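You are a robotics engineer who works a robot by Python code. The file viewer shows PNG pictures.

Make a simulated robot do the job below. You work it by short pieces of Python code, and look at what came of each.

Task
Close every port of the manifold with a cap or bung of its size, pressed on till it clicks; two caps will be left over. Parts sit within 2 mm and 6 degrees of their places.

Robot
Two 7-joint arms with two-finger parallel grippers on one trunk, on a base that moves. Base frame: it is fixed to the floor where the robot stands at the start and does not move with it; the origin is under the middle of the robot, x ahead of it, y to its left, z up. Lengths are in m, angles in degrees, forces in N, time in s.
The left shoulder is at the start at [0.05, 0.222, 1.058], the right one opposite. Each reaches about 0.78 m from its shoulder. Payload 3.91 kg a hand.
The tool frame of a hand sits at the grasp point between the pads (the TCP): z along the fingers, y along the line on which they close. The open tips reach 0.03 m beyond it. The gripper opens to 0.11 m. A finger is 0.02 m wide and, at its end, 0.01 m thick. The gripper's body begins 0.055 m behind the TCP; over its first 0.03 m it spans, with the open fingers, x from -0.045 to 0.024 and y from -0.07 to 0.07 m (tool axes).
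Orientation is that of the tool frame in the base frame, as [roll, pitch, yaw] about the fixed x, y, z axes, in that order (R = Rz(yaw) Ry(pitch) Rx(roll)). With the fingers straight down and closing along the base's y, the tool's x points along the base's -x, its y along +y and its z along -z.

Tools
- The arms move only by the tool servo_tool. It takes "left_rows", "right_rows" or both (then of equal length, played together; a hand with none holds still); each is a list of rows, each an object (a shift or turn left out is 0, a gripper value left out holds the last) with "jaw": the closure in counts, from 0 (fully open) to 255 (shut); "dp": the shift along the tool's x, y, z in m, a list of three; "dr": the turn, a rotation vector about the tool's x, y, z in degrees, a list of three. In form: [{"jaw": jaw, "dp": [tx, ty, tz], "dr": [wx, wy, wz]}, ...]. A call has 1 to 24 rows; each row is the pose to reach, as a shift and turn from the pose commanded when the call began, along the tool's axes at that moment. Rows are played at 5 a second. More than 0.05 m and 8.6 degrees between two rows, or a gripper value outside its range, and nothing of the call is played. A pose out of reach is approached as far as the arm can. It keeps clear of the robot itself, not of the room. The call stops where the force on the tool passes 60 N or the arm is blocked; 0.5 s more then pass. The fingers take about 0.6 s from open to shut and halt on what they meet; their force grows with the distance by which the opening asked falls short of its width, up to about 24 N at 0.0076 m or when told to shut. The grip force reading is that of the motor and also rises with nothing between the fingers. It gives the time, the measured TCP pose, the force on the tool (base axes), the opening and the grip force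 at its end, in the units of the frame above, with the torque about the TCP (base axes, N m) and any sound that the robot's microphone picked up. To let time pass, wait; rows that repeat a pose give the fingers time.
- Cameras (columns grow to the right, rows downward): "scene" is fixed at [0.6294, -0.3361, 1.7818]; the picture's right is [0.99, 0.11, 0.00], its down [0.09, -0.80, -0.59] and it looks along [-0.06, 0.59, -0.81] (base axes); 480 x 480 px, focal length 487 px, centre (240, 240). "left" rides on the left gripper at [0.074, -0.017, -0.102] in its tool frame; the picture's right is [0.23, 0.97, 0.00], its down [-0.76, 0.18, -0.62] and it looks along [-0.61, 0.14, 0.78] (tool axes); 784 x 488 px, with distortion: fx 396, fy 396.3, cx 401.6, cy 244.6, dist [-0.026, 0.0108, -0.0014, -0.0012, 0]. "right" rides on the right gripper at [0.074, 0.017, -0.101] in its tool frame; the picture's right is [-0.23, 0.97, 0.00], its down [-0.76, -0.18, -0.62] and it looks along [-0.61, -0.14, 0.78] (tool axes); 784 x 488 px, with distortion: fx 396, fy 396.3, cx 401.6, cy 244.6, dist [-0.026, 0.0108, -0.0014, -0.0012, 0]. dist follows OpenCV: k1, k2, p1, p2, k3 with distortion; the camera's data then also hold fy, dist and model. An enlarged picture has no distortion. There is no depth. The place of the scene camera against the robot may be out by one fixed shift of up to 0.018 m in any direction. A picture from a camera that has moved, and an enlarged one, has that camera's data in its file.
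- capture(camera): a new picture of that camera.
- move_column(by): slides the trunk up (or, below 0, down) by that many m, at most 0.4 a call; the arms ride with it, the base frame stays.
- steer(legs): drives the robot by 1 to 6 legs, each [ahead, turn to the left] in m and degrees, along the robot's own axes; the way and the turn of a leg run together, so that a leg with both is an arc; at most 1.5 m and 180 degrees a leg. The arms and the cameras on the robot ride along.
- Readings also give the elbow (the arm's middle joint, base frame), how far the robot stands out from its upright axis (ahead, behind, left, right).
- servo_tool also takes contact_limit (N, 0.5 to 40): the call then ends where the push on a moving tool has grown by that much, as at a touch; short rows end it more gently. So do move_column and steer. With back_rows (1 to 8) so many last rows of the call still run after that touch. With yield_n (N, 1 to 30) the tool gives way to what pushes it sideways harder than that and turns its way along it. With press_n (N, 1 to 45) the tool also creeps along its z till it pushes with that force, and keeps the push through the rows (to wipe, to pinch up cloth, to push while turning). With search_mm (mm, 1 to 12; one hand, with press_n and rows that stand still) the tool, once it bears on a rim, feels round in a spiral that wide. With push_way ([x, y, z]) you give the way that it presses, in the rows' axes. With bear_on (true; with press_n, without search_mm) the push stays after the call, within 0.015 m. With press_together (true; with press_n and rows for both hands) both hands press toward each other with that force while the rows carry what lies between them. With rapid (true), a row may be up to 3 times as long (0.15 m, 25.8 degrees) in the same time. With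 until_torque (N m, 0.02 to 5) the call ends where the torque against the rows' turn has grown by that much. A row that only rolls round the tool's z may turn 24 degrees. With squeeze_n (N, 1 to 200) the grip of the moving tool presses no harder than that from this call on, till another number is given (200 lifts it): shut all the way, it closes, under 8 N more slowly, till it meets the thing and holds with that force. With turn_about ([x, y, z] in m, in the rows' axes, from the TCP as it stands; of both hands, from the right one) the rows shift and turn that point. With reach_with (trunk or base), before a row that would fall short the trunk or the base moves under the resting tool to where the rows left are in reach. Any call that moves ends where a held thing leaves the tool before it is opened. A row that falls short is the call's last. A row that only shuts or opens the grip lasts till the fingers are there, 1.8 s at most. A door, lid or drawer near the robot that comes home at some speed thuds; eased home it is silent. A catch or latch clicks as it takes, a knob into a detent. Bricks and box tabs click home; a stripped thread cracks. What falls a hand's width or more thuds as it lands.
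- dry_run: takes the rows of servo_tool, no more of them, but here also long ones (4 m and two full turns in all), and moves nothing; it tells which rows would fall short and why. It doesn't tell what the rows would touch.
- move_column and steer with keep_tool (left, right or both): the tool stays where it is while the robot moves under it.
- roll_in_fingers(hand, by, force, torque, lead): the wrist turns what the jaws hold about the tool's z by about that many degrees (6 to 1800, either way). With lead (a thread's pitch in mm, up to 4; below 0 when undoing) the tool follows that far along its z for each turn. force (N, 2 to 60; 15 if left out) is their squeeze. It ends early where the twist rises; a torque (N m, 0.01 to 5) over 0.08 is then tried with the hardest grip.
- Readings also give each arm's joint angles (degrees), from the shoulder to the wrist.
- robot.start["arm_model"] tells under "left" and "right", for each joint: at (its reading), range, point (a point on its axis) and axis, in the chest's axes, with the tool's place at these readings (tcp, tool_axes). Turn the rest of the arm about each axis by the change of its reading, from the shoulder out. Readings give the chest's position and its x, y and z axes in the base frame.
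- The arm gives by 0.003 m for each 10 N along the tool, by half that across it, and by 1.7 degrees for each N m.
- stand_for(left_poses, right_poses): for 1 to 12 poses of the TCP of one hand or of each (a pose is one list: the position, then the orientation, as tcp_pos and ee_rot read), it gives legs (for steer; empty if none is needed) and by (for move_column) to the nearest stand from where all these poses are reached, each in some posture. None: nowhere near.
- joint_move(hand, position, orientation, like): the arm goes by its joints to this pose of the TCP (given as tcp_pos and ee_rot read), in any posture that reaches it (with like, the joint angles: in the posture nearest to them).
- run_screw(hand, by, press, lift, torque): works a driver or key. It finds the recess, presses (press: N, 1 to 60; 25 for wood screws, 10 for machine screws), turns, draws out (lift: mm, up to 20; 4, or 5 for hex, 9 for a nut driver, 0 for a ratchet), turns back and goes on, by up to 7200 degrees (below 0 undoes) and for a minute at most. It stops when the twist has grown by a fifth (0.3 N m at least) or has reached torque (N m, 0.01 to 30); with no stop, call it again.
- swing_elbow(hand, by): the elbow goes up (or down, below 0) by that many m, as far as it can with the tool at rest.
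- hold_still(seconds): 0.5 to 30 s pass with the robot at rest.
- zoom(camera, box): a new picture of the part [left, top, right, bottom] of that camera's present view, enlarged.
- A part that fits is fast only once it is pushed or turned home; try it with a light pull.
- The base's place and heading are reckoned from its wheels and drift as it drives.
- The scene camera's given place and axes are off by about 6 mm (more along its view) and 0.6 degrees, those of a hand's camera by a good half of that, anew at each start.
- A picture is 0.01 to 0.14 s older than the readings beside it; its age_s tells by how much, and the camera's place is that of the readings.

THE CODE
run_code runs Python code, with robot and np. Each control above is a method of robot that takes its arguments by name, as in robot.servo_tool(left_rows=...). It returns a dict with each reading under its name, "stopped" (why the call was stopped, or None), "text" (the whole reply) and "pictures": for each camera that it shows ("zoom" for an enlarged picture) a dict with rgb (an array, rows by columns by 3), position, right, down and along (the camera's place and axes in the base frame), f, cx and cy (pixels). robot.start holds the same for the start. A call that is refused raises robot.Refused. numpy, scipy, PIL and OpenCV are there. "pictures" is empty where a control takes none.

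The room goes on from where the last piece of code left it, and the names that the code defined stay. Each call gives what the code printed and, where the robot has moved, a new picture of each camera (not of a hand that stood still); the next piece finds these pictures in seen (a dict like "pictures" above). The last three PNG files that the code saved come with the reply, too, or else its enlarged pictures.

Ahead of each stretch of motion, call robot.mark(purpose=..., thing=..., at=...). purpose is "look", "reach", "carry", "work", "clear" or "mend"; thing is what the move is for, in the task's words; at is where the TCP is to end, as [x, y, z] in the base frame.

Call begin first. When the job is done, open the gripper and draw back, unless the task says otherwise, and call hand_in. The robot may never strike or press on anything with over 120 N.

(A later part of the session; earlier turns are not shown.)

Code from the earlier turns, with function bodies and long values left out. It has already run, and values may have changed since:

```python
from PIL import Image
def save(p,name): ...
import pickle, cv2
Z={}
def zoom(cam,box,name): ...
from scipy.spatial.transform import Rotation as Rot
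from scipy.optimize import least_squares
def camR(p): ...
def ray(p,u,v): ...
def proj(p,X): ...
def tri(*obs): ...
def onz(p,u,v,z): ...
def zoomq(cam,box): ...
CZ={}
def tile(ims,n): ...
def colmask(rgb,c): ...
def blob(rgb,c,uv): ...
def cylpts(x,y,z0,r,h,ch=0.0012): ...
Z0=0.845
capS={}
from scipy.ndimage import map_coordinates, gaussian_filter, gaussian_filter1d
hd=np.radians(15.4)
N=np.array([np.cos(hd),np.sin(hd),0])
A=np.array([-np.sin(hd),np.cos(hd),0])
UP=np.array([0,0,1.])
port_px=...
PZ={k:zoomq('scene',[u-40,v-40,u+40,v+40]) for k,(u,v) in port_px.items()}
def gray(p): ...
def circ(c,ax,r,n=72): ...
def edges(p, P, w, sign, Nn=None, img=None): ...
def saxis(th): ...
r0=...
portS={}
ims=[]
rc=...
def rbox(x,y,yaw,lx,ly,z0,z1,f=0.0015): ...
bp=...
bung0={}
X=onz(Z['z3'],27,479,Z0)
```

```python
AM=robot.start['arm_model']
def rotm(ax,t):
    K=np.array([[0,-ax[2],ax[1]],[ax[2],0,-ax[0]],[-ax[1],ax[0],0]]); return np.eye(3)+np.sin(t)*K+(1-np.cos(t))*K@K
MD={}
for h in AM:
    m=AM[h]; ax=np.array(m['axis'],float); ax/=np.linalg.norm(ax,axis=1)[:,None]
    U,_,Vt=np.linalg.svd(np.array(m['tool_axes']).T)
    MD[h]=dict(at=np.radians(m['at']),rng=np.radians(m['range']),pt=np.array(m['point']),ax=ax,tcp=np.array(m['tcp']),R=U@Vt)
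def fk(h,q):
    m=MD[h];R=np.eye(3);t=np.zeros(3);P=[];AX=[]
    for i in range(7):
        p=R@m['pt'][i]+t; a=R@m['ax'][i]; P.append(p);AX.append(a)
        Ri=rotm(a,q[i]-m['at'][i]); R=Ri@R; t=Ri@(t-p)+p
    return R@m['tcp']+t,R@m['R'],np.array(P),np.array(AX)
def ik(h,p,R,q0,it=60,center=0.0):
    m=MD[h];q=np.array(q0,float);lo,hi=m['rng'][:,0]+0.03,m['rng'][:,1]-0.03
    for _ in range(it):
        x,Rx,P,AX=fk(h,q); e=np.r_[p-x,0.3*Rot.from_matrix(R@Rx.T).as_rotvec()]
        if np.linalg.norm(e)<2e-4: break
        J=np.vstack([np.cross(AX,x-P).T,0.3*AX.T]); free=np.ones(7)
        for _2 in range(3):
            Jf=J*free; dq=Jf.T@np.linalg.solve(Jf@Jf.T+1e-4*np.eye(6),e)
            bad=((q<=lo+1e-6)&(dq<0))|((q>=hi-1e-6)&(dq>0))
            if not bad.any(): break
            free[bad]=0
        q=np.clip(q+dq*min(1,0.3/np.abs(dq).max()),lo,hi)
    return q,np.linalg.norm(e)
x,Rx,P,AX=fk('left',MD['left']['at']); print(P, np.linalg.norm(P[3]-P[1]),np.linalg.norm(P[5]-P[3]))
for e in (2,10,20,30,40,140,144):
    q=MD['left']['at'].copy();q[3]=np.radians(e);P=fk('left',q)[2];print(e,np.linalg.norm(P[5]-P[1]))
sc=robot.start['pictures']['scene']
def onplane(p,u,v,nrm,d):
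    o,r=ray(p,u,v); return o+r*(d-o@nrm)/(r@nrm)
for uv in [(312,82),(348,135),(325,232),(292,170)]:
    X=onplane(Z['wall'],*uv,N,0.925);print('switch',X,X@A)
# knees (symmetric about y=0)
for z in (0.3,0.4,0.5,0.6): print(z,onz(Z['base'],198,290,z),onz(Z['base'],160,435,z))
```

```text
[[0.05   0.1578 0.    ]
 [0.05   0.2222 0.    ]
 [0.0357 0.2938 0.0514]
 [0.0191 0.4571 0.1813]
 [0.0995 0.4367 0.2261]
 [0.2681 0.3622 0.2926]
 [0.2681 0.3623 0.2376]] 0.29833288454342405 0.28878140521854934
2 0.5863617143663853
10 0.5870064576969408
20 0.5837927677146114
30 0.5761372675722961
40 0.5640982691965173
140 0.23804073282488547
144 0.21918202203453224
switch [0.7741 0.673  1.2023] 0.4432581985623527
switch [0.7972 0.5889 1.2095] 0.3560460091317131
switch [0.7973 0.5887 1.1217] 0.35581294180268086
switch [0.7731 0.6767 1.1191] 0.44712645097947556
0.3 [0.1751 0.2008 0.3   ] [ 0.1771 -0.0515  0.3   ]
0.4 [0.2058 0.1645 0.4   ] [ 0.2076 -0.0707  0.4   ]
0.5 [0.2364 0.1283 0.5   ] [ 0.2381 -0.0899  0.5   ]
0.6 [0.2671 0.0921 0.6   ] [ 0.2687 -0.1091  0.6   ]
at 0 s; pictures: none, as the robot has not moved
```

```python
def Rz(d): return Rot.from_euler('z',d,degrees=True).as_matrix()
Rdown=np.diag([-1.,1.,-1.])
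def Rtool(yaw,tilt=0.):
    # yaw about vertical; tilt>0: top leans to the camera side (toward the robot at yaw 0)
    return Rz(yaw)@Rot.from_euler('y',-tilt,degrees=True).as_matrix()@Rdown
print(Rtool(15.4,56.5))
items={k:np.r_[q[:2],0.866] for k,q in capS.items()}; items['B4']=np.array([0.687,0.3842,0.866])
for k in bung0: items[k]=bung0[k][0]
Qs={f'Q{i+1}':N*0.765+A*(0.1037-0.0644*i)+UP*0.975 for i in range(7)}
def pose_list(which):
    L={}
    if which==1:
        for k in ['R4','R1','B1','B2','Y3','Y4']:
            L[k]=(items[k]+[0,0,.016],Rtool(15.4 if k=='R4' else 30)); L[k+'h']=(items[k]+[0,0,.08],L[k][1])
        for k in ['S1','S2','S4','S6']:
            R=Rtool(15.4,56.5); L[k]=(portS[k][0]-R[:,2]*0.018,R); L[k+'h']=(portS[k][0]-R[:,2]*0.065,R)
    else:
        for k,yw in [('Y1',30),('Y2',30),('Y5',15),('R2',15),('R3',-10),('B3',15),('B4',15),('K1',53.8),('K2',57.5),('K3',11.7),('K4',-5.5),('G1',-4.8),('G2',-16.8),('G3',16.7)]:
            L[k]=(items[k]+[0,0,.02],Rtool(yw)); L[k+'h']=(items[k]+[0,0,.07 if k[0]!='G' else .17],Rtool(yw))
        for k in ['T1','T7']: L[k]=(portS[k][0]+[0,0,.06],Rtool(15.4))
        for k in ['Q1','Q6','Q7']: L[k]=(Qs[k]+[0,0,.07],Rtool(15.4))
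        L['Q5x']=(Qs['Q5']+[0,0,.07],Rtool(-74.6));L['Q2x']=(Qs['Q2']+[0,0,.07],Rtool(-74.6))
    return L
qn=np.radians([40,40,-10,80,60,-60,0])
def check(stand,L,h='left',verbose=False):
    x,y,hdg,zc=stand; Rb=Rz(hdg); t=np.array([x,y,zc]); out={}
    rng=np.random.default_rng(0)
    for k,(p,R) in L.items():
        pl=Rb.T@(p-t); Rl=Rb.T@R; w=pl-Rl[:,2]*0.19; d=np.linalg.norm(w-MD[h]['pt'][1])
        best=None
        if d<0.587:
            for q0 in [MD[h]['at'],qn]+[MD[h]['at']+rng.normal(0,0.6,7) for _ in range(4)]:
                q,e=ik(h,pl,Rl,np.clip(q0,MD[h]['rng'][:,0],MD[h]['rng'][:,1]))
                if e<1e-3: best=q;break
        out[k]=(d,best)
        if verbose: print(k,'%.3f'%d,None if best is None else (np.degrees(best).round(0),(Rb@fk(h,best)[2][3]+t).round(2)))
    return out
check((0.10,0,0,1.057),pose_list(1),verbose=True);print()
o=check((0.30,0.02,0,1.12),pose_list(2),verbose=True)
```

```text
[[-0.5321 -0.2656  0.8039]
 [-0.1466  0.9641  0.2214]
 [-0.8339  0.     -0.5519]]
R4 0.458 (array([  72.,   13.,  -62.,   85.,   69., -111.,   79.]), array([0.43, 0.27, 0.98]))
R4h 0.464 (array([  82.,   13.,  -64.,   83.,   79., -113.,   81.]), array([0.44, 0.27, 1.03]))
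R1 0.524 (array([ 38.,  84., -26.,  62.,  80., -98.,   4.]), array([0.19, 0.52, 1.04]))
R1h 0.529 (array([  51.,   78.,  -18.,   59.,   65., -113.,    1.]), array([0.21, 0.51, 1.03]))
B1 0.468 (array([ 29.,  92., -28.,  82.,  91., -91.,  21.]), array([0.17, 0.52, 1.06]))
B1h 0.474 (array([  0.,  96.,   7.,  80.,  95., -98.,  21.]), array([0.17, 0.52, 1.09]))
B2 0.440 (array([-33., 115.,  16.,  91., 112., -71.,  38.]), array([0.24, 0.49, 1.16]))
B2h 0.446 (array([-24., 119.,  13.,  89., 117., -78.,  36.]), array([0.23, 0.48, 1.19]))
Y3 0.537 (array([-52., 118.,  24.,  56., 123., -76.,   9.]), array([0.28, 0.48, 1.13]))
Y3h 0.542 (array([-44., 121.,  22.,  53., 123., -84.,   8.]), array([0.27, 0.47, 1.16]))
Y4 0.519 (array([-51., 123.,  23.,  63., 124., -72.,  19.]), array([0.29, 0.47, 1.15]))
Y4h 0.525 (array([-44., 126.,  21.,  61., 126., -80.,  18.]), array([0.29, 0.46, 1.17]))
S1 0.254 (array([-41., 145.,  36., 137.,  45., -71., 126.]), array([0.33, 0.38, 1.23]))
S1h 0.221 None
S2 0.289 (array([  35.,   10.,  -33.,  129.,  -15., -113.,   38.]), array([0.33, 0.26, 0.83]))
S2h 0.260 (array([  89.,   36.,  -83.,  135.,   38., -113.,  100.]), array([0.4 , 0.38, 1.06]))
S4 0.380 (array([  49.,   -1.,  -50.,  107.,  -15., -113.,   54.]), array([0.38, 0.2 , 0.87]))
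S4h 0.359 (array([  35.,  -20.,  -40.,  112.,  -41., -111.,   31.]), array([0.32, 0.11, 0.84]))
S6 0.487 (array([  58.,  -20.,  -53.,   76.,  -18., -104.,   62.]), array([0.39, 0.1 , 0.92]))
S6h 0.471 (array([  61.,  -21.,  -57.,   81.,  -14., -113.,   64.]), array([0.39, 0.1 , 0.93]))

Y1 0.509 (array([ 41.,  93., -54.,  67.,  97., -79.,   4.]), array([0.36, 0.54, 1.13]))
Y1h 0.507 (array([ 41.,  95., -46.,  68.,  95., -87.,   5.]), array([0.35, 0.54, 1.14]))
Y2 0.565 (array([ 51.,  67., -25.,  39.,  59., -96.,  -8.]), array([0.46, 0.51, 1.06]))
Y2h 0.563 (array([  58.,   67.,  -21.,   41.,   52., -104.,   -9.]), array([0.46, 0.51, 1.07]))
Y5 0.485 (array([-55., 122.,  24.,  76., 119., -63.,  16.]), array([0.5 , 0.49, 1.2 ]))
Y5h 0.483 (array([-47., 123.,  22.,  77., 120., -69.,  16.]), array([0.48, 0.49, 1.22]))
R2 0.500 (array([-54., 116.,  23.,  71., 118., -65.,   7.]), array([0.47, 0.51, 1.19]))
R2h 0.498 (array([-45., 116.,  22.,  72., 117., -72.,   7.]), array([0.46, 0.51, 1.2 ]))
R3 0.474 (array([-62., 143.,  32.,  80., 124., -58.,  12.]), array([0.57, 0.41, 1.22]))
R3h 0.472 (array([-55., 143.,  31.,  81., 127., -63.,  11.]), array([0.56, 0.41, 1.24]))
B3 0.417 (array([  16.,   71.,   -8.,   97.,   73., -100.,   25.]), array([0.4 , 0.52, 1.03]))
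B3h 0.415 (array([-24., 105.,  13.,  98., 102., -77.,  26.]), array([0.4 , 0.53, 1.19]))
B4 0.368 (array([-41., 121.,  17., 110., 105., -57.,  46.]), array([0.47, 0.49, 1.23]))
B4h 0.366 (array([-31., 122.,  15., 111., 111., -63.,  44.]), array([0.45, 0.49, 1.25]))
K1 0.469 (array([ 55., 109., -78.,  82., 105., -70.,  25.]), array([0.29, 0.53, 1.17]))
K1h 0.467 (array([ 55., 111., -70.,  82., 104., -79.,  26.]), array([0.28, 0.53, 1.18]))
K2 0.183 None
K2h 0.178 None
K3 0.237 (array([ 28., 103., -45., 140.,  85., -71.,  55.]), array([0.34, 0.54, 1.17]))
K3h 0.233 (array([ 34., 107., -39., 141.,  96., -77.,  52.]), array([0.32, 0.53, 1.19]))
K4 0.475 (array([  54.,   31.,  -37.,   80.,   52., -112.,   21.]), array([0.57, 0.39, 0.98]))
K4h 0.473 (array([-62., 145.,  44.,  81., 120., -68.,  25.]), array([0.58, 0.4 , 1.23]))
G1 0.457 (array([-55., 129.,  26.,  85., 118., -59.,   9.]), array([0.52, 0.47, 1.22]))
G1h 0.467 (array([-36., 131.,  25.,  82., 125., -78.,   6.]), array([0.48, 0.46, 1.27]))
G2 0.295 (array([-27., 108.,   9., 128.,  92., -65.,  26.]), array([0.41, 0.52, 1.2 ]))
G2h 0.310 (array([ -1., 114.,  11., 124., 115., -85.,  19.]), array([0.37, 0.51, 1.24]))
G3 0.468 (array([  55.,   24.,  -41.,   82.,   51., -113.,   52.]), array([0.59, 0.35, 0.97]))
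G3h 0.478 (array([  88.,   31.,  -65.,   79.,   83., -113.,   62.]), array([0.61, 0.38, 1.12]))
T1 0.282 (array([-12., 138.,  20., 130., 130., -63.,  60.]), array([0.42, 0.44, 1.34]))
T7 0.511 (array([  89.,  -13.,  -68.,   67.,   80., -110.,   93.]), array([0.64, 0.16, 1.12]))
Q1 0.383 (array([-25., 140.,  23., 106., 132., -69.,  45.]), array([0.46, 0.43, 1.32]))
Q6 0.523 (array([  90.,   -2.,  -64.,   62.,   77., -113.,   76.]), array([0.65, 0.22, 1.13]))
Q7 0.569 (array([  93.,  -18.,  -59.,   36.,   67., -110.,   66.]), array([0.63, 0.13, 1.15]))
Q5x 0.482 (array([  89.,   12.,  -66.,   78.,   84., -113.,  -10.]), array([0.65, 0.29, 1.12]))
Q2x 0.394 (array([-38., 141.,  42., 103., 126., -75., -32.]), array([0.51, 0.42, 1.3 ]))
at 0 s; pictures: none, as the robot has not moved
```

```python
for h in MD:
    x,R,P,AX=fk(h,np.zeros(7)); print(h,x,'\n',R,'\n',np.c_[P,AX])
import scipy; print(scipy.__version__)
```

```text
left [ 0.05    0.222  -0.7758] 
 [[-1.      0.0001  0.0001]
 [ 0.0001  1.     -0.0002]
 [-0.0001 -0.0002 -1.    ]] 
 [[ 0.05    0.1578  0.      0.     -1.      0.    ]
 [ 0.05    0.2222  0.      1.      0.      0.    ]
 [ 0.05    0.2222 -0.0893 -0.      0.0001  1.    ]
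 [ 0.07    0.2222 -0.2977 -0.     -1.      0.0001]
 [ 0.05    0.2221 -0.3898 -0.0001  0.0001  1.    ]
 [ 0.0501  0.2221 -0.5858 -0.     -1.      0.0001]
 [ 0.05    0.2221 -0.6408 -0.0001  0.0002  1.    ]]
right [ 0.05   -0.2225 -0.7756] 
 [[-1.     -0.     -0.    ]
 [-0.      1.     -0.0001]
 [ 0.     -0.0001 -1.    ]] 
 [[ 0.05   -0.1578  0.      0.     -1.      0.    ]
 [ 0.05   -0.2222  0.     -1.      0.     -0.0001]
 [ 0.05   -0.2223 -0.0893  0.0001 -0.0001 -1.    ]
 [ 0.07   -0.2223 -0.2976  0.     -1.      0.0001]
 [ 0.05   -0.2223 -0.3897  0.0001 -0.0001 -1.    ]
 [ 0.05   -0.2224 -0.5856  0.     -1.      0.0001]
 [ 0.05   -0.2224 -0.6406 -0.     -0.0001 -1.    ]]
1.16.1
at 0 s; pictures: none, as the robot has not moved
```

```python
import warnings; warnings.filterwarnings('ignore')
SH=np.array([0.05,0.2222,0.]); E0=np.array([0.02,0,-0.2977]); F0=np.array([-0.02,0,-0.2881])
Ry=lambda t:np.array([[np.cos(t),0,np.sin(t)],[0,1,0],[-np.sin(t),0,np.cos(t)]])
_q4=np.radians(np.linspace(7.9,170,800)); _d4=np.array([np.linalg.norm(E0+Ry(-t)@F0) for t in _q4])
RNG=np.array(AM['left']['range'])
PSI=np.radians(np.arange(-180,180,4.))
wrap=lambda a:(a+180)%360-180
def aik(pl,Rl,psi=PSI):
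    w=pl-Rl[:,2]*0.19-SH; d=np.linalg.norm(w)
    if d>=_d4[0]: return None
    q4=np.interp(-d,-_d4,_q4); w0=E0+Ry(-q4)@F0; u0=w0/d; u=w/d
    e0=E0-u0*(E0@u0); e0/=np.linalg.norm(e0); B0=np.c_[u0,e0,np.cross(u0,e0)]
    a=-UP+u*u[2]; a/=np.linalg.norm(a); b=np.cross(u,a)   # psi=0 elbow down
    e=np.outer(np.cos(psi),a)+np.outer(np.sin(psi),b)
    B=np.stack([np.tile(u,(len(psi),1)),e,np.cross(u,e)],2); Rs=B@B0.T
    Rw=np.transpose(Rs@Ry(-q4),(0,2,1))@(Rl@Rdown)
    s=Rot.from_matrix(Rs).as_euler('YXZ',degrees=True); wv=Rot.from_matrix(Rw).as_euler('ZYZ',degrees=True)
    out=[]
    for S in (s,np.c_[s[:,0]+180,180-s[:,1],s[:,2]+180]):
        for W in (wv,np.c_[wv[:,0]+180,-wv[:,1],wv[:,2]+180]):
            out.append(wrap(np.c_[-S[:,0],S[:,1],S[:,2],np.full(len(psi),np.degrees(q4)),W[:,0],-W[:,1],W[:,2]]))
    Q=np.array(out); mg=np.minimum(Q-RNG[:,0],RNG[:,1]-Q).min(2)
    return Q,mg,SH+Rs@E0,d
def margins(stand,L,verbose=False):
    x,y,hdg,zc=stand; Rb=Rz(hdg); t=np.array([x,y,zc]); out={}
    for k,(p,R) in L.items():
        r=aik(Rb.T@(p-t),Rb.T@R)
        if r is None: out[k]=-50; 
        else:
            Q,mg,El,d=r; mg=np.where(Q[...,5]<0,mg,-99); i,j=np.unravel_index(mg.argmax(),mg.shape); out[k]=mg[i,j]
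        if verbose: print(k,'unreach' if r is None else ('d %.3f m %.0f'%(d,mg[i,j]),Q[i,j].round(0).tolist(),(Rb@El[j]+t).round(2).tolist(),'span',[(int(np.degrees(PSI[m>2]).min()),int(np.degrees(PSI[m>2]).max())) for m in mg if (m>2).any()]))
    return out
L1=pose_list(1); res=[]
for x in (0,.04,.08,.12):
  for y in (-.04,0,.04,.08):
    for hdg in (-20,-10,0,10,20):
      for zc in (1.0,1.06,1.12,1.18):
        m=margins((x,y,hdg,zc),L1); res.append((round(min(m.values()),1),min(m,key=m.get),x,y,hdg,zc))
res.sort(reverse=True); print(*res[:14],sep='\n'); print(*[r for r in res if r[3]==0 and r[4]==0][:6],sep='\n')
```

```text
(np.float64(13.4), 'S1h', 0, 0.08, -20, 1.18)
(np.float64(12.4), 'S6', 0, 0.04, -10, 1.06)
(np.float64(12.1), 'S1h', 0, 0.08, -20, 1.0)
(np.float64(11.9), 'S6', 0, 0.04, -10, 1.0)
(np.float64(11.6), 'S6', 0, 0.04, -10, 1.12)
(np.float64(10.7), 'S1h', 0.04, 0.04, -10, 1.18)
(np.float64(10.4), 'S1h', 0, 0.04, -20, 1.18)
(np.float64(10.1), 'S1h', 0, 0.08, -20, 1.12)
(np.float64(9.6), 'S1h', 0, 0.08, -20, 1.06)
(np.float64(9.5), 'S6', 0.04, 0, 0, 1.06)
(np.float64(9.4), 'S1h', 0.04, 0.04, -10, 1.0)
(np.float64(9.1), 'S6', 0, 0.04, -10, 1.18)
(np.float64(9.0), 'S6', 0.04, 0, 0, 1.12)
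(np.float64(9.0), 'S1h', 0, 0.04, -20, 1.0)
(np.float64(9.5), 'S6', 0.04, 0, 0, 1.06)
(np.float64(9.0), 'S6', 0.04, 0, 0, 1.12)
(np.float64(8.5), 'S1h', 0.08, 0, 0, 1.18)
(np.float64(7.1), 'S1h', 0.08, 0, 0, 1.0)
(np.float64(4.9), 'S1h', 0.08, 0, 0, 1.12)
(np.float64(4.4), 'S1h', 0.08, 0, 0, 1.06)
at 0 s; pictures: none, as the robot has not moved
```

```python
margins((0.06,0,0,1.16),L1,True)
L2=pose_list(2); res=[]
for x in (.2,.24,.27,.3):
  for y in (-.03,0,.03,.06):
    for hdg in (-15,0,15):
      for zc in (1.12,1.18,1.23):
        m=margins((x,y,hdg,zc),{k:v for k,v in L2.items() if k[:2] not in('K2','K3')}); res.append((round(float(min(m.values())),1),min(m,key=m.get),x,y,hdg,zc,round(x*N[0]+y*N[1],3)))
res.sort(reverse=True); print(*res[:14],sep='\n')
margins((0.28,0.03,0,1.16),L2,True);
```

```text
R4 ('d 0.502 m 35', [85.0, 12.0, -100.0, 70.0, 89.0, -78.0, 74.0], [0.4, 0.27, 1.13], 'span', [(24, 144)])
R4h ('d 0.495 m 36', [96.0, 13.0, -104.0, 73.0, 100.0, -79.0, 74.0], [0.4, 0.27, 1.19], 'span', [(48, 148)])
R1 ('d 0.553 m 41', [84.0, 75.0, -104.0, 47.0, 103.0, -74.0, 0.0], [0.21, 0.5, 1.15], 'span', [(-156, 128)])
R1h ('d 0.547 m 37', [100.0, 30.0, 110.0, 50.0, -113.0, -77.0, -47.0], [0.36, 0.39, 1.19], 'span', [(-164, 116), (-164, 164)])
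B1 ('d 0.502 m 41', [87.0, 80.0, -104.0, 70.0, 95.0, -74.0, 19.0], [0.18, 0.51, 1.15], 'span', [(-160, 116), (119, 164)])
B1h ('d 0.495 m 37', [103.0, 14.0, 110.0, 73.0, -110.0, -72.0, -52.0], [0.39, 0.31, 1.22], 'span', [(-164, 104), (104, 164)])
B2 ('d 0.481 m 39', [84.0, 69.0, -99.0, 78.0, 91.0, -76.0, 39.0], [0.23, 0.49, 1.14], 'span', [(-152, 124), (128, 164)])
B2h ('d 0.474 m 34', [102.0, 70.0, -111.0, 80.0, 96.0, -81.0, 39.0], [0.23, 0.5, 1.18], 'span', [(-156, 116), (112, 160)])
Y3 ('d 0.573 m 31', [87.0, 26.0, 115.0, 33.0, -109.0, -75.0, -27.0], [0.37, 0.37, 1.14], 'span', [(-144, 136)])
Y3h ('d 0.567 m 34', [95.0, 24.0, 110.0, 38.0, -110.0, -81.0, -29.0], [0.37, 0.36, 1.18], 'span', [(-152, 128)])
Y4 ('d 0.558 m 40', [87.0, 55.0, -107.0, 44.0, 103.0, -75.0, 17.0], [0.3, 0.46, 1.14], 'span', [(-148, 136)])
Y4h ('d 0.552 m 36', [96.0, 13.0, 110.0, 48.0, -109.0, -79.0, -28.0], [0.39, 0.31, 1.19], 'span', [(-152, 128)])
S1 ('d 0.311 m 20', [10.0, -2.0, -11.0, 124.0, -22.0, -81.0, 19.0], [0.18, 0.21, 0.87], 'span', [(-20, 132)])
S1h ('d 0.270 m 11', [6.0, -9.0, -11.0, 133.0, -27.0, -86.0, 12.0], [0.16, 0.17, 0.87], 'span', [(-20, 132), (124, 124)])
S2 ('d 0.342 m 27', [92.0, 34.0, -113.0, 117.0, 25.0, -86.0, 113.0], [0.37, 0.37, 1.16], 'span', [(-16, 140)])
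S2h ('d 0.305 m 19', [14.0, -3.0, -26.0, 125.0, -31.0, -92.0, 28.0], [0.2, 0.2, 0.88], 'span', [(-16, 144)])
S4 ('d 0.426 m 31', [95.0, 8.0, -116.0, 95.0, 38.0, -84.0, 117.0], [0.41, 0.24, 1.18], 'span', [(-4, 152)])
S4h ('d 0.397 m 27', [104.0, 4.0, -120.0, 103.0, 47.0, -86.0, 125.0], [0.4, 0.23, 1.22], 'span', [(-4, 160)])
S6 ('d 0.526 m 10', [75.0, -13.0, -91.0, 61.0, 19.0, -87.0, 94.0], [0.39, 0.14, 1.08], 'span', [(32, 128)])
S6h ('d 0.503 m 10', [77.0, -13.0, -90.0, 70.0, 21.0, -96.0, 96.0], [0.39, 0.14, 1.09], 'span', [(32, 128)])
(14.6, 'T1', 0.24, 0.03, -15, 1.12, np.float64(0.239))
(13.0, 'Q7', 0.3, 0, 0, 1.12, np.float64(0.289))
(13.0, 'Q7', 0.24, 0.06, -15, 1.12, np.float64(0.247))
(11.3, 'T1', 0.24, 0.03, -15, 1.18, np.float64(0.239))
(10.9, 'T1', 0.24, 0.06, -15, 1.18, np.float64(0.247))
(10.4, 'T1', 0.24, 0.06, -15, 1.23, np.float64(0.247))
(9.6, 'T1', 0.27, 0, -15, 1.12, np.float64(0.26))
(8.5, 'T1', 0.27, 0.03, -15, 1.12, np.float64(0.268))
(8.1, 'T1', 0.27, 0.06, -15, 1.12, np.float64(0.276))
(8.1, 'Q7', 0.3, 0.03, 0, 1.23, np.float64(0.297))
(7.4, 'Q7', 0.3, 0.03, 0, 1.18, np.float64(0.297))
(4.9, 'T1', 0.27, 0.03, -15, 1.18, np.float64(0.268))
(4.5, 'T1', 0.27, 0.06, -15, 1.18, np.float64(0.276))
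(4.3, 'Q7', 0.3, 0.03, 0, 1.12, np.float64(0.297))
Y1 ('d 0.516 m 40', [70.0, 88.0, -87.0, 65.0, 97.0, -75.0, 6.0], [0.36, 0.55, 1.15], 'span', [(-164, 108), (-164, 164)])
Y1h ('d 0.510 m 44', [-17.0, 103.0, -10.0, 67.0, 113.0, -70.0, 4.0], [0.37, 0.54, 1.22], 'span', [(-164, 92), (-164, 164)])
Y2 ('d 0.573 m 31', [87.0, 38.0, 115.0, 33.0, -109.0, -76.0, -38.0], [0.55, 0.45, 1.14], 'span', [(-148, 136)])
Y2h ('d 0.568 m 35', [94.0, 36.0, 110.0, 37.0, -110.0, -80.0, -40.0], [0.56, 0.44, 1.17], 'span', [(-156, 124)])
Y5 ('d 0.502 m 40', [90.0, 64.0, -107.0, 70.0, 96.0, -74.0, 21.0], [0.48, 0.51, 1.15], 'span', [(-148, 124), (140, 164)])
Y5h ('d 0.496 m 34', [96.0, 65.0, -106.0, 73.0, 96.0, -81.0, 21.0], [0.47, 0.51, 1.17], 'span', [(-152, 119), (119, 160)])
R2 ('d 0.515 m 41', [88.0, 69.0, -105.0, 65.0, 97.0, -74.0, 11.0], [0.46, 0.52, 1.15], 'span', [(-152, 124), (136, 164)])
R2h ('d 0.509 m 34', [97.0, 70.0, -107.0, 68.0, 96.0, -81.0, 12.0], [0.45, 0.53, 1.17], 'span', [(-156, 119), (116, 164)])
R3 ('d 0.497 m 40', [90.0, 44.0, -107.0, 72.0, 95.0, -74.0, 18.0], [0.56, 0.44, 1.15], 'span', [(-140, 132)])
R3h ('d 0.491 m 37', [97.0, 45.0, -109.0, 74.0, 99.0, -78.0, 18.0], [0.55, 0.45, 1.18], 'span', [(-140, 132)])
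B3 ('d 0.434 m 40', [86.0, 79.0, -101.0, 93.0, 88.0, -75.0, 29.0], [0.41, 0.54, 1.15], 'span', [(-156, 112), (112, 168)])
B3h ('d 0.427 m 33', [97.0, 80.0, -104.0, 95.0, 91.0, -82.0, 29.0], [0.4, 0.54, 1.16], 'span', [(-160, 104), (104, 164)])
B4 ('d 0.390 m 39', [90.0, 70.0, -105.0, 105.0, 86.0, -75.0, 50.0], [0.45, 0.53, 1.15], 'span', [(-144, 116), (116, 152)])
B4h ('d 0.382 m 33', [105.0, 71.0, -114.0, 107.0, 92.0, -79.0, 49.0], [0.44, 0.53, 1.18], 'span', [(-144, 112), (108, 152)])
K1 ('d 0.473 m 43', [65.0, 104.0, -89.0, 81.0, 100.0, -68.0, 29.0], [0.28, 0.55, 1.18], 'span', [(-168, 168), (-168, 168)])
K1h ('d 0.467 m 43', [102.0, 28.0, 104.0, 83.0, -104.0, -72.0, -53.0], [0.58, 0.41, 1.21], 'span', [(-164, 164), (-164, 164)])
K2 ('d 0.208 m -2', [127.0, -9.0, 149.0, 146.0, -67.0, -32.0, -72.0], [0.58, 0.22, 1.33], 'span', [])
K2h ('d 0.193 m -5', [150.0, 2.0, 152.0, 149.0, -100.0, -12.0, -48.0], [0.5, 0.27, 1.41], 'span', [])
K3 ('d 0.259 m 9', [-16.0, 58.0, 10.0, 135.0, 62.0, -106.0, 46.0], [0.31, 0.51, 1.01], 'span', [(-140, 96), (100, 160)])
K3h ('d 0.247 m 6', [-12.0, 66.0, 14.0, 138.0, 75.0, -108.0, 52.0], [0.32, 0.53, 1.04], 'span', [(-148, 88), (88, 152)])
K4 ('d 0.499 m 40', [90.0, 37.0, -107.0, 71.0, 96.0, -74.0, 28.0], [0.58, 0.42, 1.15], 'span', [(-140, 136)])
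K4h ('d 0.493 m 37', [96.0, 38.0, -108.0, 74.0, 99.0, -78.0, 28.0], [0.58, 0.42, 1.18], 'span', [(-140, 136)])
G1 ('d 0.477 m 39', [87.0, 60.0, -101.0, 79.0, 91.0, -76.0, 15.0], [0.5, 0.5, 1.15], 'span', [(-144, 128), (140, 152)])
G1h ('d 0.475 m 26', [119.0, 58.0, -121.0, 80.0, 106.0, -87.0, 13.0], [0.49, 0.49, 1.24], 'span', [(-152, 119), (104, 144)])
G2 ('d 0.317 m 22', [23.0, 72.0, -32.0, 122.0, 72.0, -92.0, 24.0], [0.38, 0.53, 1.07], 'span', [(-140, 108), (108, 156)])
G2h ('d 0.313 m 21', [134.0, 79.0, -123.0, 123.0, 102.0, -94.0, 26.0], [0.39, 0.54, 1.2], 'span', [(-148, 96), (88, 144)])
G3 ('d 0.494 m 40', [90.0, 29.0, -107.0, 73.0, 95.0, -74.0, 60.0], [0.6, 0.38, 1.15], 'span', [(32, 140)])
G3h ('d 0.491 m 32', [112.0, 28.0, -114.0, 74.0, 112.0, -83.0, 57.0], [0.58, 0.38, 1.25], 'span', [(64, 140)])
T1 ('d 0.289 m 15', [98.0, 64.0, -86.0, 129.0, 100.0, -97.0, 81.0], [0.48, 0.51, 1.18], 'span', [(72, 119), (100, 140)])
T7 ('d 0.526 m 10', [99.0, -13.0, -90.0, 60.0, 98.0, -93.0, 89.0], [0.61, 0.17, 1.2], 'span', [(56, 144)])
Q1 ('d 0.391 m 29', [123.0, 56.0, -118.0, 104.0, 107.0, -86.0, 59.0], [0.49, 0.49, 1.25], 'span', [(72, 124), (100, 136)])
Q6 ('d 0.538 m 21', [102.0, -2.0, -95.0, 55.0, 103.0, -92.0, 72.0], [0.62, 0.22, 1.22], 'span', [(56, 156)])
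Q7 ('d 0.585 m -1', [99.0, -24.0, -91.0, 18.0, 97.0, -96.0, 58.0], [0.59, 0.11, 1.2], 'span', [])
Q5x ('d 0.496 m 33', [112.0, 10.0, -111.0, 73.0, 116.0, -82.0, -18.0], [0.61, 0.28, 1.27], 'span', [(64, 156)])
Q2x ('d 0.404 m 32', [120.0, 45.0, -115.0, 101.0, 110.0, -83.0, -24.0], [0.53, 0.45, 1.26], 'span', [(72, 132), (108, 128)])
at 0 s; pictures: none, as the robot has not moved
```

```python
g1=zoomq('scene',[55,85,135,165]); g2=zoomq('scene',[20,50,100,130]); g3=zoomq('scene',[30,185,110,265]); g4=zoomq('scene',[30,220,110,300])
def pose_of(r,h): return np.array(r[h+'_tcp_pos'],float),Rot.from_euler('xyz',r[h+'_ee_rot'],degrees=True).as_matrix()
def boxpts(lo,hi): return np.array([[x,y,z] for x in (lo[0],hi[0]) for y in (lo[1],hi[1]) for z in (lo[2],hi[2])])
BE=[(0,1),(2,3),(4,5),(6,7),(0,2),(1,3),(4,6),(5,7),(0,4),(1,5),(2,6),(3,7)]
def drawg(p,h,boxes,off=np.zeros(3),s=1.6):
    im=cv2.resize(np.asarray(p['rgb']).astype(np.uint8),None,fx=s,fy=s,interpolation=cv2.INTER_CUBIC)
    im=np.clip(255*(im/255.)**0.7,0,255).astype(np.uint8)
    t,R=pose_of(robot.start,h)
    for lo,hi in boxes:
        U=proj(p,boxpts(lo,hi)@R.T+t+off)*s
        for i,j in BE: cv2.line(im,tuple(U[i].round().astype(int).tolist()),tuple(U[j].round().astype(int).tolist()),(255,0,0),1)
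    return im
bx=[((-.01,-.065,.0),(.01,-.055,.03)),((-.01,.055,.0),(.01,.065,.03)),((-.024,-.06,-.085),(.024,.06,-.055))]
cl=[((.073,-.018,-.103),(.075,-.016,-.101))]
Image.fromarray(np.hstack([drawg(g1,'left',bx),drawg(g2,'left',bx+cl)])).save('g12.png')
Image.fromarray(np.hstack([drawg(g3,'right',bx),drawg(g4,'right',bx)])).save('g34.png')
```

```text
at 0 s; pictures: g12.png, g34.png
```

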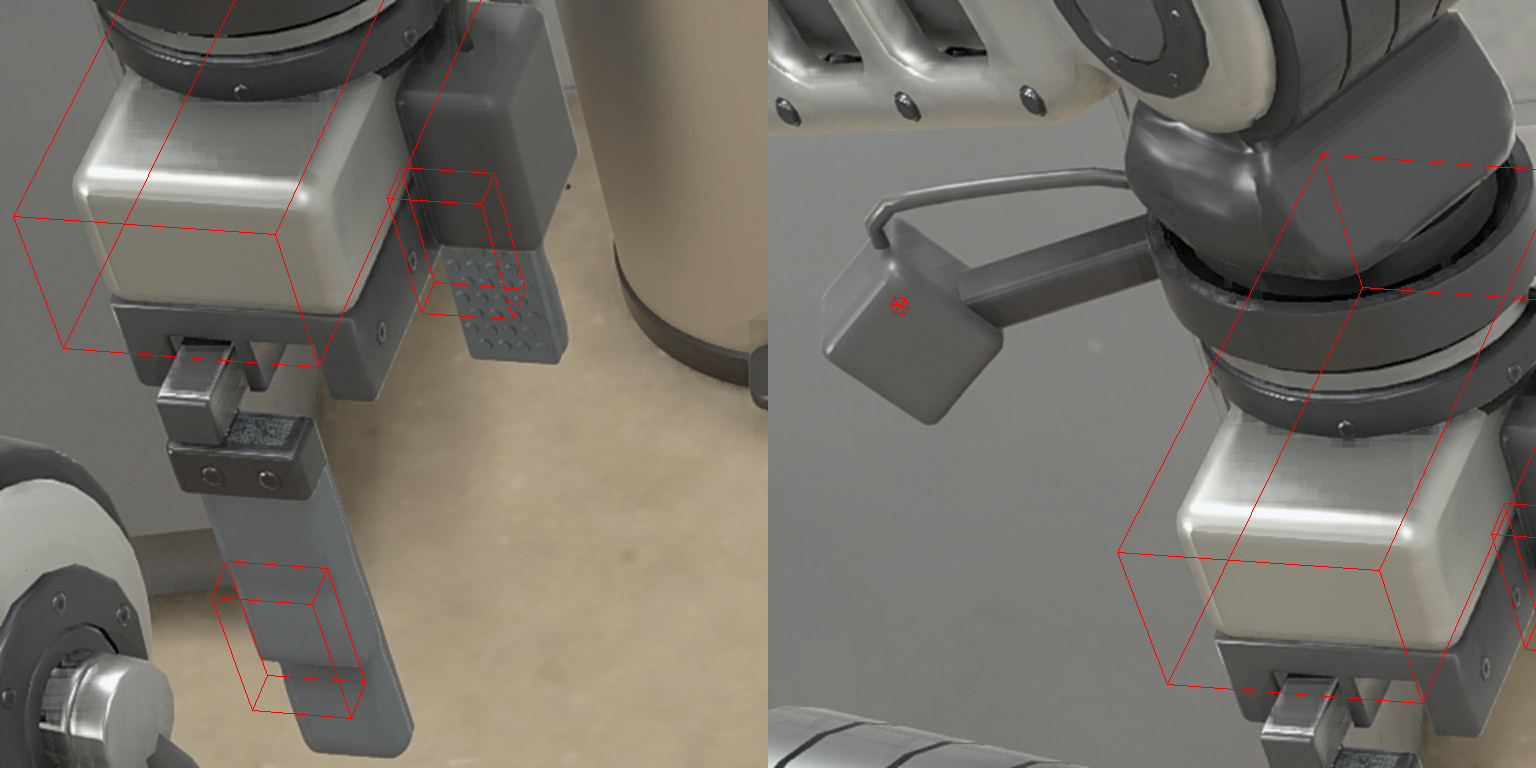

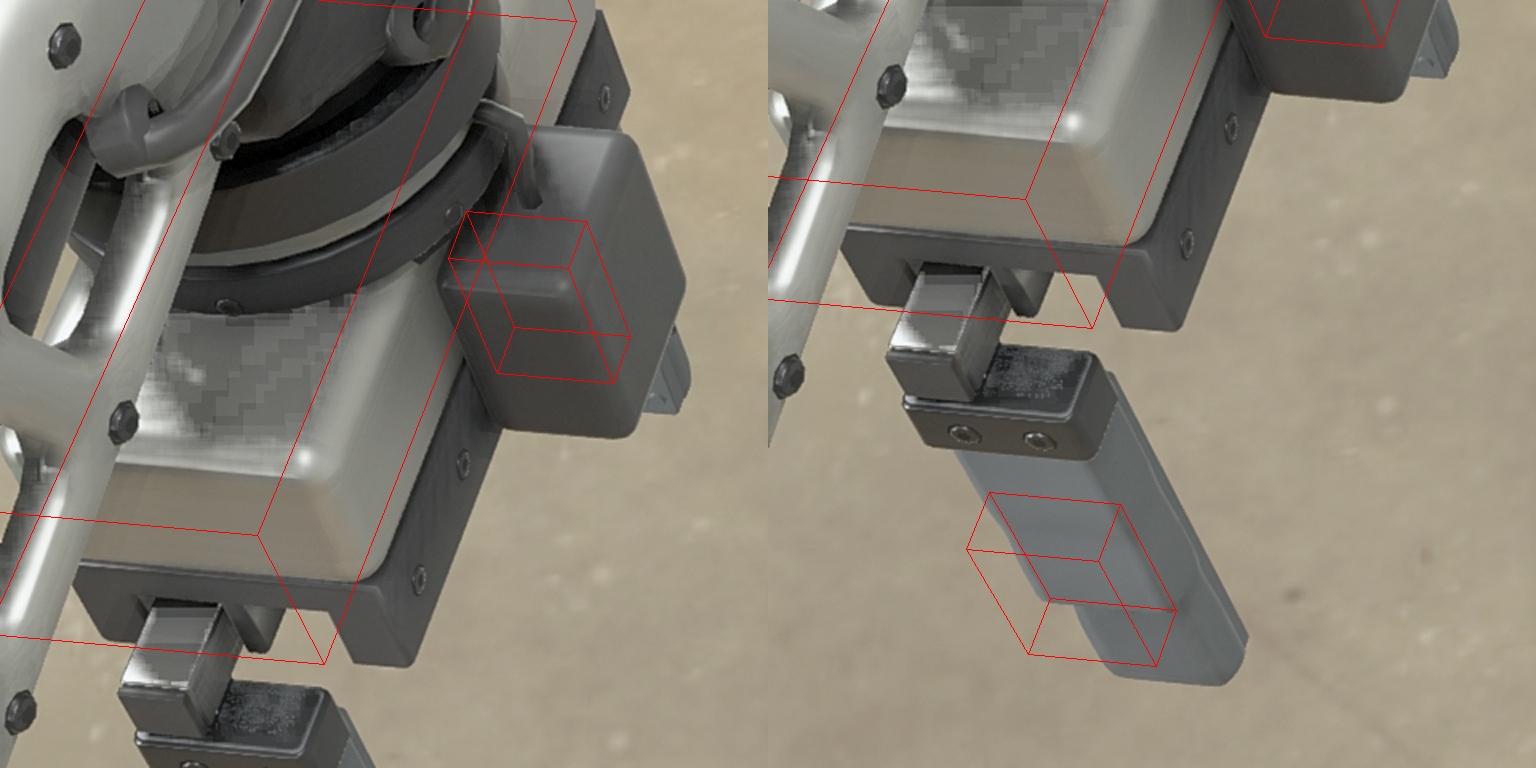

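```python
import time
from scipy.spatial import ConvexHull
CAPD={'R':.0232,'Y':.030,'B':.0385,'O':.0468}; CAPH=0.021
def capmodel(c,ch=0.0012):   # local frame: origin at the middle of the top face, z up
    return cylpts(0,0,-CAPH,CAPD[c]/2,CAPH,ch)
BUNG={'K':[.0255,.0255,.010],'G':[.0405,.0205,.010]}
def bungmodel(c,dims=None):
    d=BUNG[c] if dims is None else dims
    return rbox(0,0,0,d[0],d[1],-d[2],0.,0.0015)
def featimg(p,c):
    key='f'+c
    if key not in p:
        a=np.asarray(p['rgb']).astype(float)+4; R,G,B=a[...,0],a[...,1],a[...,2]; S=R+G+B
        f={'R':(R-G)/S*200,'Y':((R+G)/2-B)/S*300,'B':(B-R)/S*300,'O':(R-B)/S*200,'G':(G-(R+B)/2)/S*400,'K':-np.log(S)*100}[c]
        p[key]=gaussian_filter(f,0.8)
    return p[key]
def hullsamp(U,n=90):
    H=U[ConvexHull(U).vertices]; D=np.roll(H,-1,0)-H; L=np.linalg.norm(D,axis=1); cum=np.r_[0,np.cumsum(L)]
    s=(np.arange(n)+.5)*cum[-1]/n; i=np.searchsorted(cum,s)-1; fr=(s-cum[i])/L[i]
    V=ConvexHull(U).vertices
    return V[i],np.roll(V,-1)[i],fr,np.c_[D[i,1],-D[i,0]]/L[i][:,None]
def silfit(p,c,mk,q0,scale,ws=(2.5,1.5,.8,.6),prior=None,keep=None):
    # mk(q)-> 3D points; ws in mm
    q=np.array(q0,float); img=featimg(p,c); scale=np.array(scale)
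    for w in ws:
        X=mk(q); ppm=p['f']/((X.mean(0)-p['position'])@p['along'])/1000
        U=proj(p,X); i,j,fr,Nn=hullsamp(U); P=U[i]*(1-fr)[:,None]+U[j]*fr[:,None]
        E,Nn,st=edges(p,P,max(2.5,w*ppm),-1,Nn,img); W=np.clip(st/(0.5*np.percentile(st,70)+1e-6),0,1)*(st>1.0)
        if keep is not None: W=W*keep(P,Nn)
        hh,ww=img.shape; W=W*((P[:,0]>3)&(P[:,0]<ww-3)&(P[:,1]>3)&(P[:,1]<hh-3))
        def f(q):
            U=proj(p,mk(q)); r=W*np.sum((U[i]*(1-fr)[:,None]+U[j]*fr[:,None]-E)*Nn,1)/ppm/0.1
            return r if prior is None else np.r_[r,(q-q0)/np.array(prior)]
        s=least_squares(f,q,x_scale=scale,loss='cauchy',f_scale=max(1,w*2.5)); q=s.x
    r=s.fun[:len(W)]; good=(W>0.3)&(np.abs(r)<2.5)
    return q,dict(frac=good.mean(),rms=0.1*np.sqrt(np.mean(r[good]**2)) if good.any() else 9,P=proj(p,mk(q))[i]*(1-fr)[:,None]+proj(p,mk(q))[j]*fr[:,None],good=good)
def vis(p,Ps,label='',size=240,pad=1.5):
    P=np.vstack(Ps); c=(P.min(0)+P.max(0))/2; h=(P.max(0)-P.min(0)).max()/2*pad; s=size/(2*h)
    M=np.array([[s,0,(h-c[0])*s+0.5*s-0.5],[0,s,(h-c[1])*s+0.5*s-0.5]])
    im=cv2.warpAffine(np.ascontiguousarray(p['rgb']).astype(np.uint8),M,(size,size),flags=cv2.INTER_CUBIC)
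    for u,v in (P-c+h)*s:
        if 0<=u<size and 0<=v<size: im[int(v),int(u)]=(255,0,255); im[int(v),min(int(u)+1,size-1)]=(255,0,255)
    cv2.putText(im,label,(3,14),0,0.45,(255,255,255),1); return im
# bung dimensions from the scene
ims=[];bungS={}
for k in bung0:
    c,yw=bung0[k]; p=CZ[k]
    mk=lambda q:bungmodel(k[0],q[3:6])@Rz(q[2]).T+[q[0],q[1],0.866]
    q,inf=silfit(p,k[0],mk,[c[0],c[1],np.degrees(yw)]+BUNG[k[0]],[.001,.001,1,.001,.001,.001],ws=(1.2,.8,.6),prior=[1,1,100,.002,.002,.001])
    bungS[k]=q; print(k,q,'%.2f %.2f'%(inf['frac'],inf['rms'])); ims.append(vis(p,[inf['P']],k,300))
Image.fromarray(tile(ims,4)).save('fit.png')
t0=time.time()
V0={'left':{},'right':{}}
for k,(u,v) in {'K2':(344,225),'K3':(356,258),'B2':(444,250),'O2':(422,293),'Y4':(479,286),'Y3':(526,279),'R1':(605,232)}.items(): V0['left'][k]=zoomq('left',[u-65,v-40,u+65,v+40])
for k,(u,v) in {'K2':(672,122),'K3':(684,158),'O2':(719,173),'B3':(719,222),'Y5':(719,261),'R4':(423,220),'S6':(347,318),'S5':(388,303),'S4':(431,287),'S3':(478,269),'S2':(527,250),'T2':(575,288)}.items(): V0['right'][k]=zoomq('right',[u-65,v-40,u+65,v+40])
print(time.time()-t0, {a:b for a,b in V0['left']['K2'].items() if a!='rgb'})
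```

```text
K1 [ 0.5196  0.6774 54.8368  0.026   0.026   0.0106] 0.82 0.07
K2 [ 0.498   0.3412 56.464   0.026   0.0261  0.0114] 0.88 0.09
K3 [ 0.5486  0.3637 11.7765  0.026   0.0261  0.0108] 0.98 0.08
K4 [ 0.8214  0.2786 -6.8114  0.0256  0.0264  0.0102] 0.89 0.07
G1 [ 0.7676  0.4242 -4.7926  0.0408  0.0211  0.0105] 0.96 0.06
G2 [  0.6152   0.3609 -17.3952   0.0394   0.0213   0.0107] 0.69 0.06
G3 [  0.8151   0.2064 -71.4209   0.0405   0.021    0.0116] 0.88 0.06
25.212918996810913 {'position': array([0.1927, 0.3445, 1.2622]), 'right': array([-0.2278,  0.9737,  0.0003]), 'down': array([0.7605, 0.1777, 0.6245]), 'along': array([ 0.6081,  0.1424, -0.781 ]), 'f': 2383.2, 'cx': 739.1, 'cy': 361.8, 'age_s': 0.043}
at 0 s; pictures: fit.png
```

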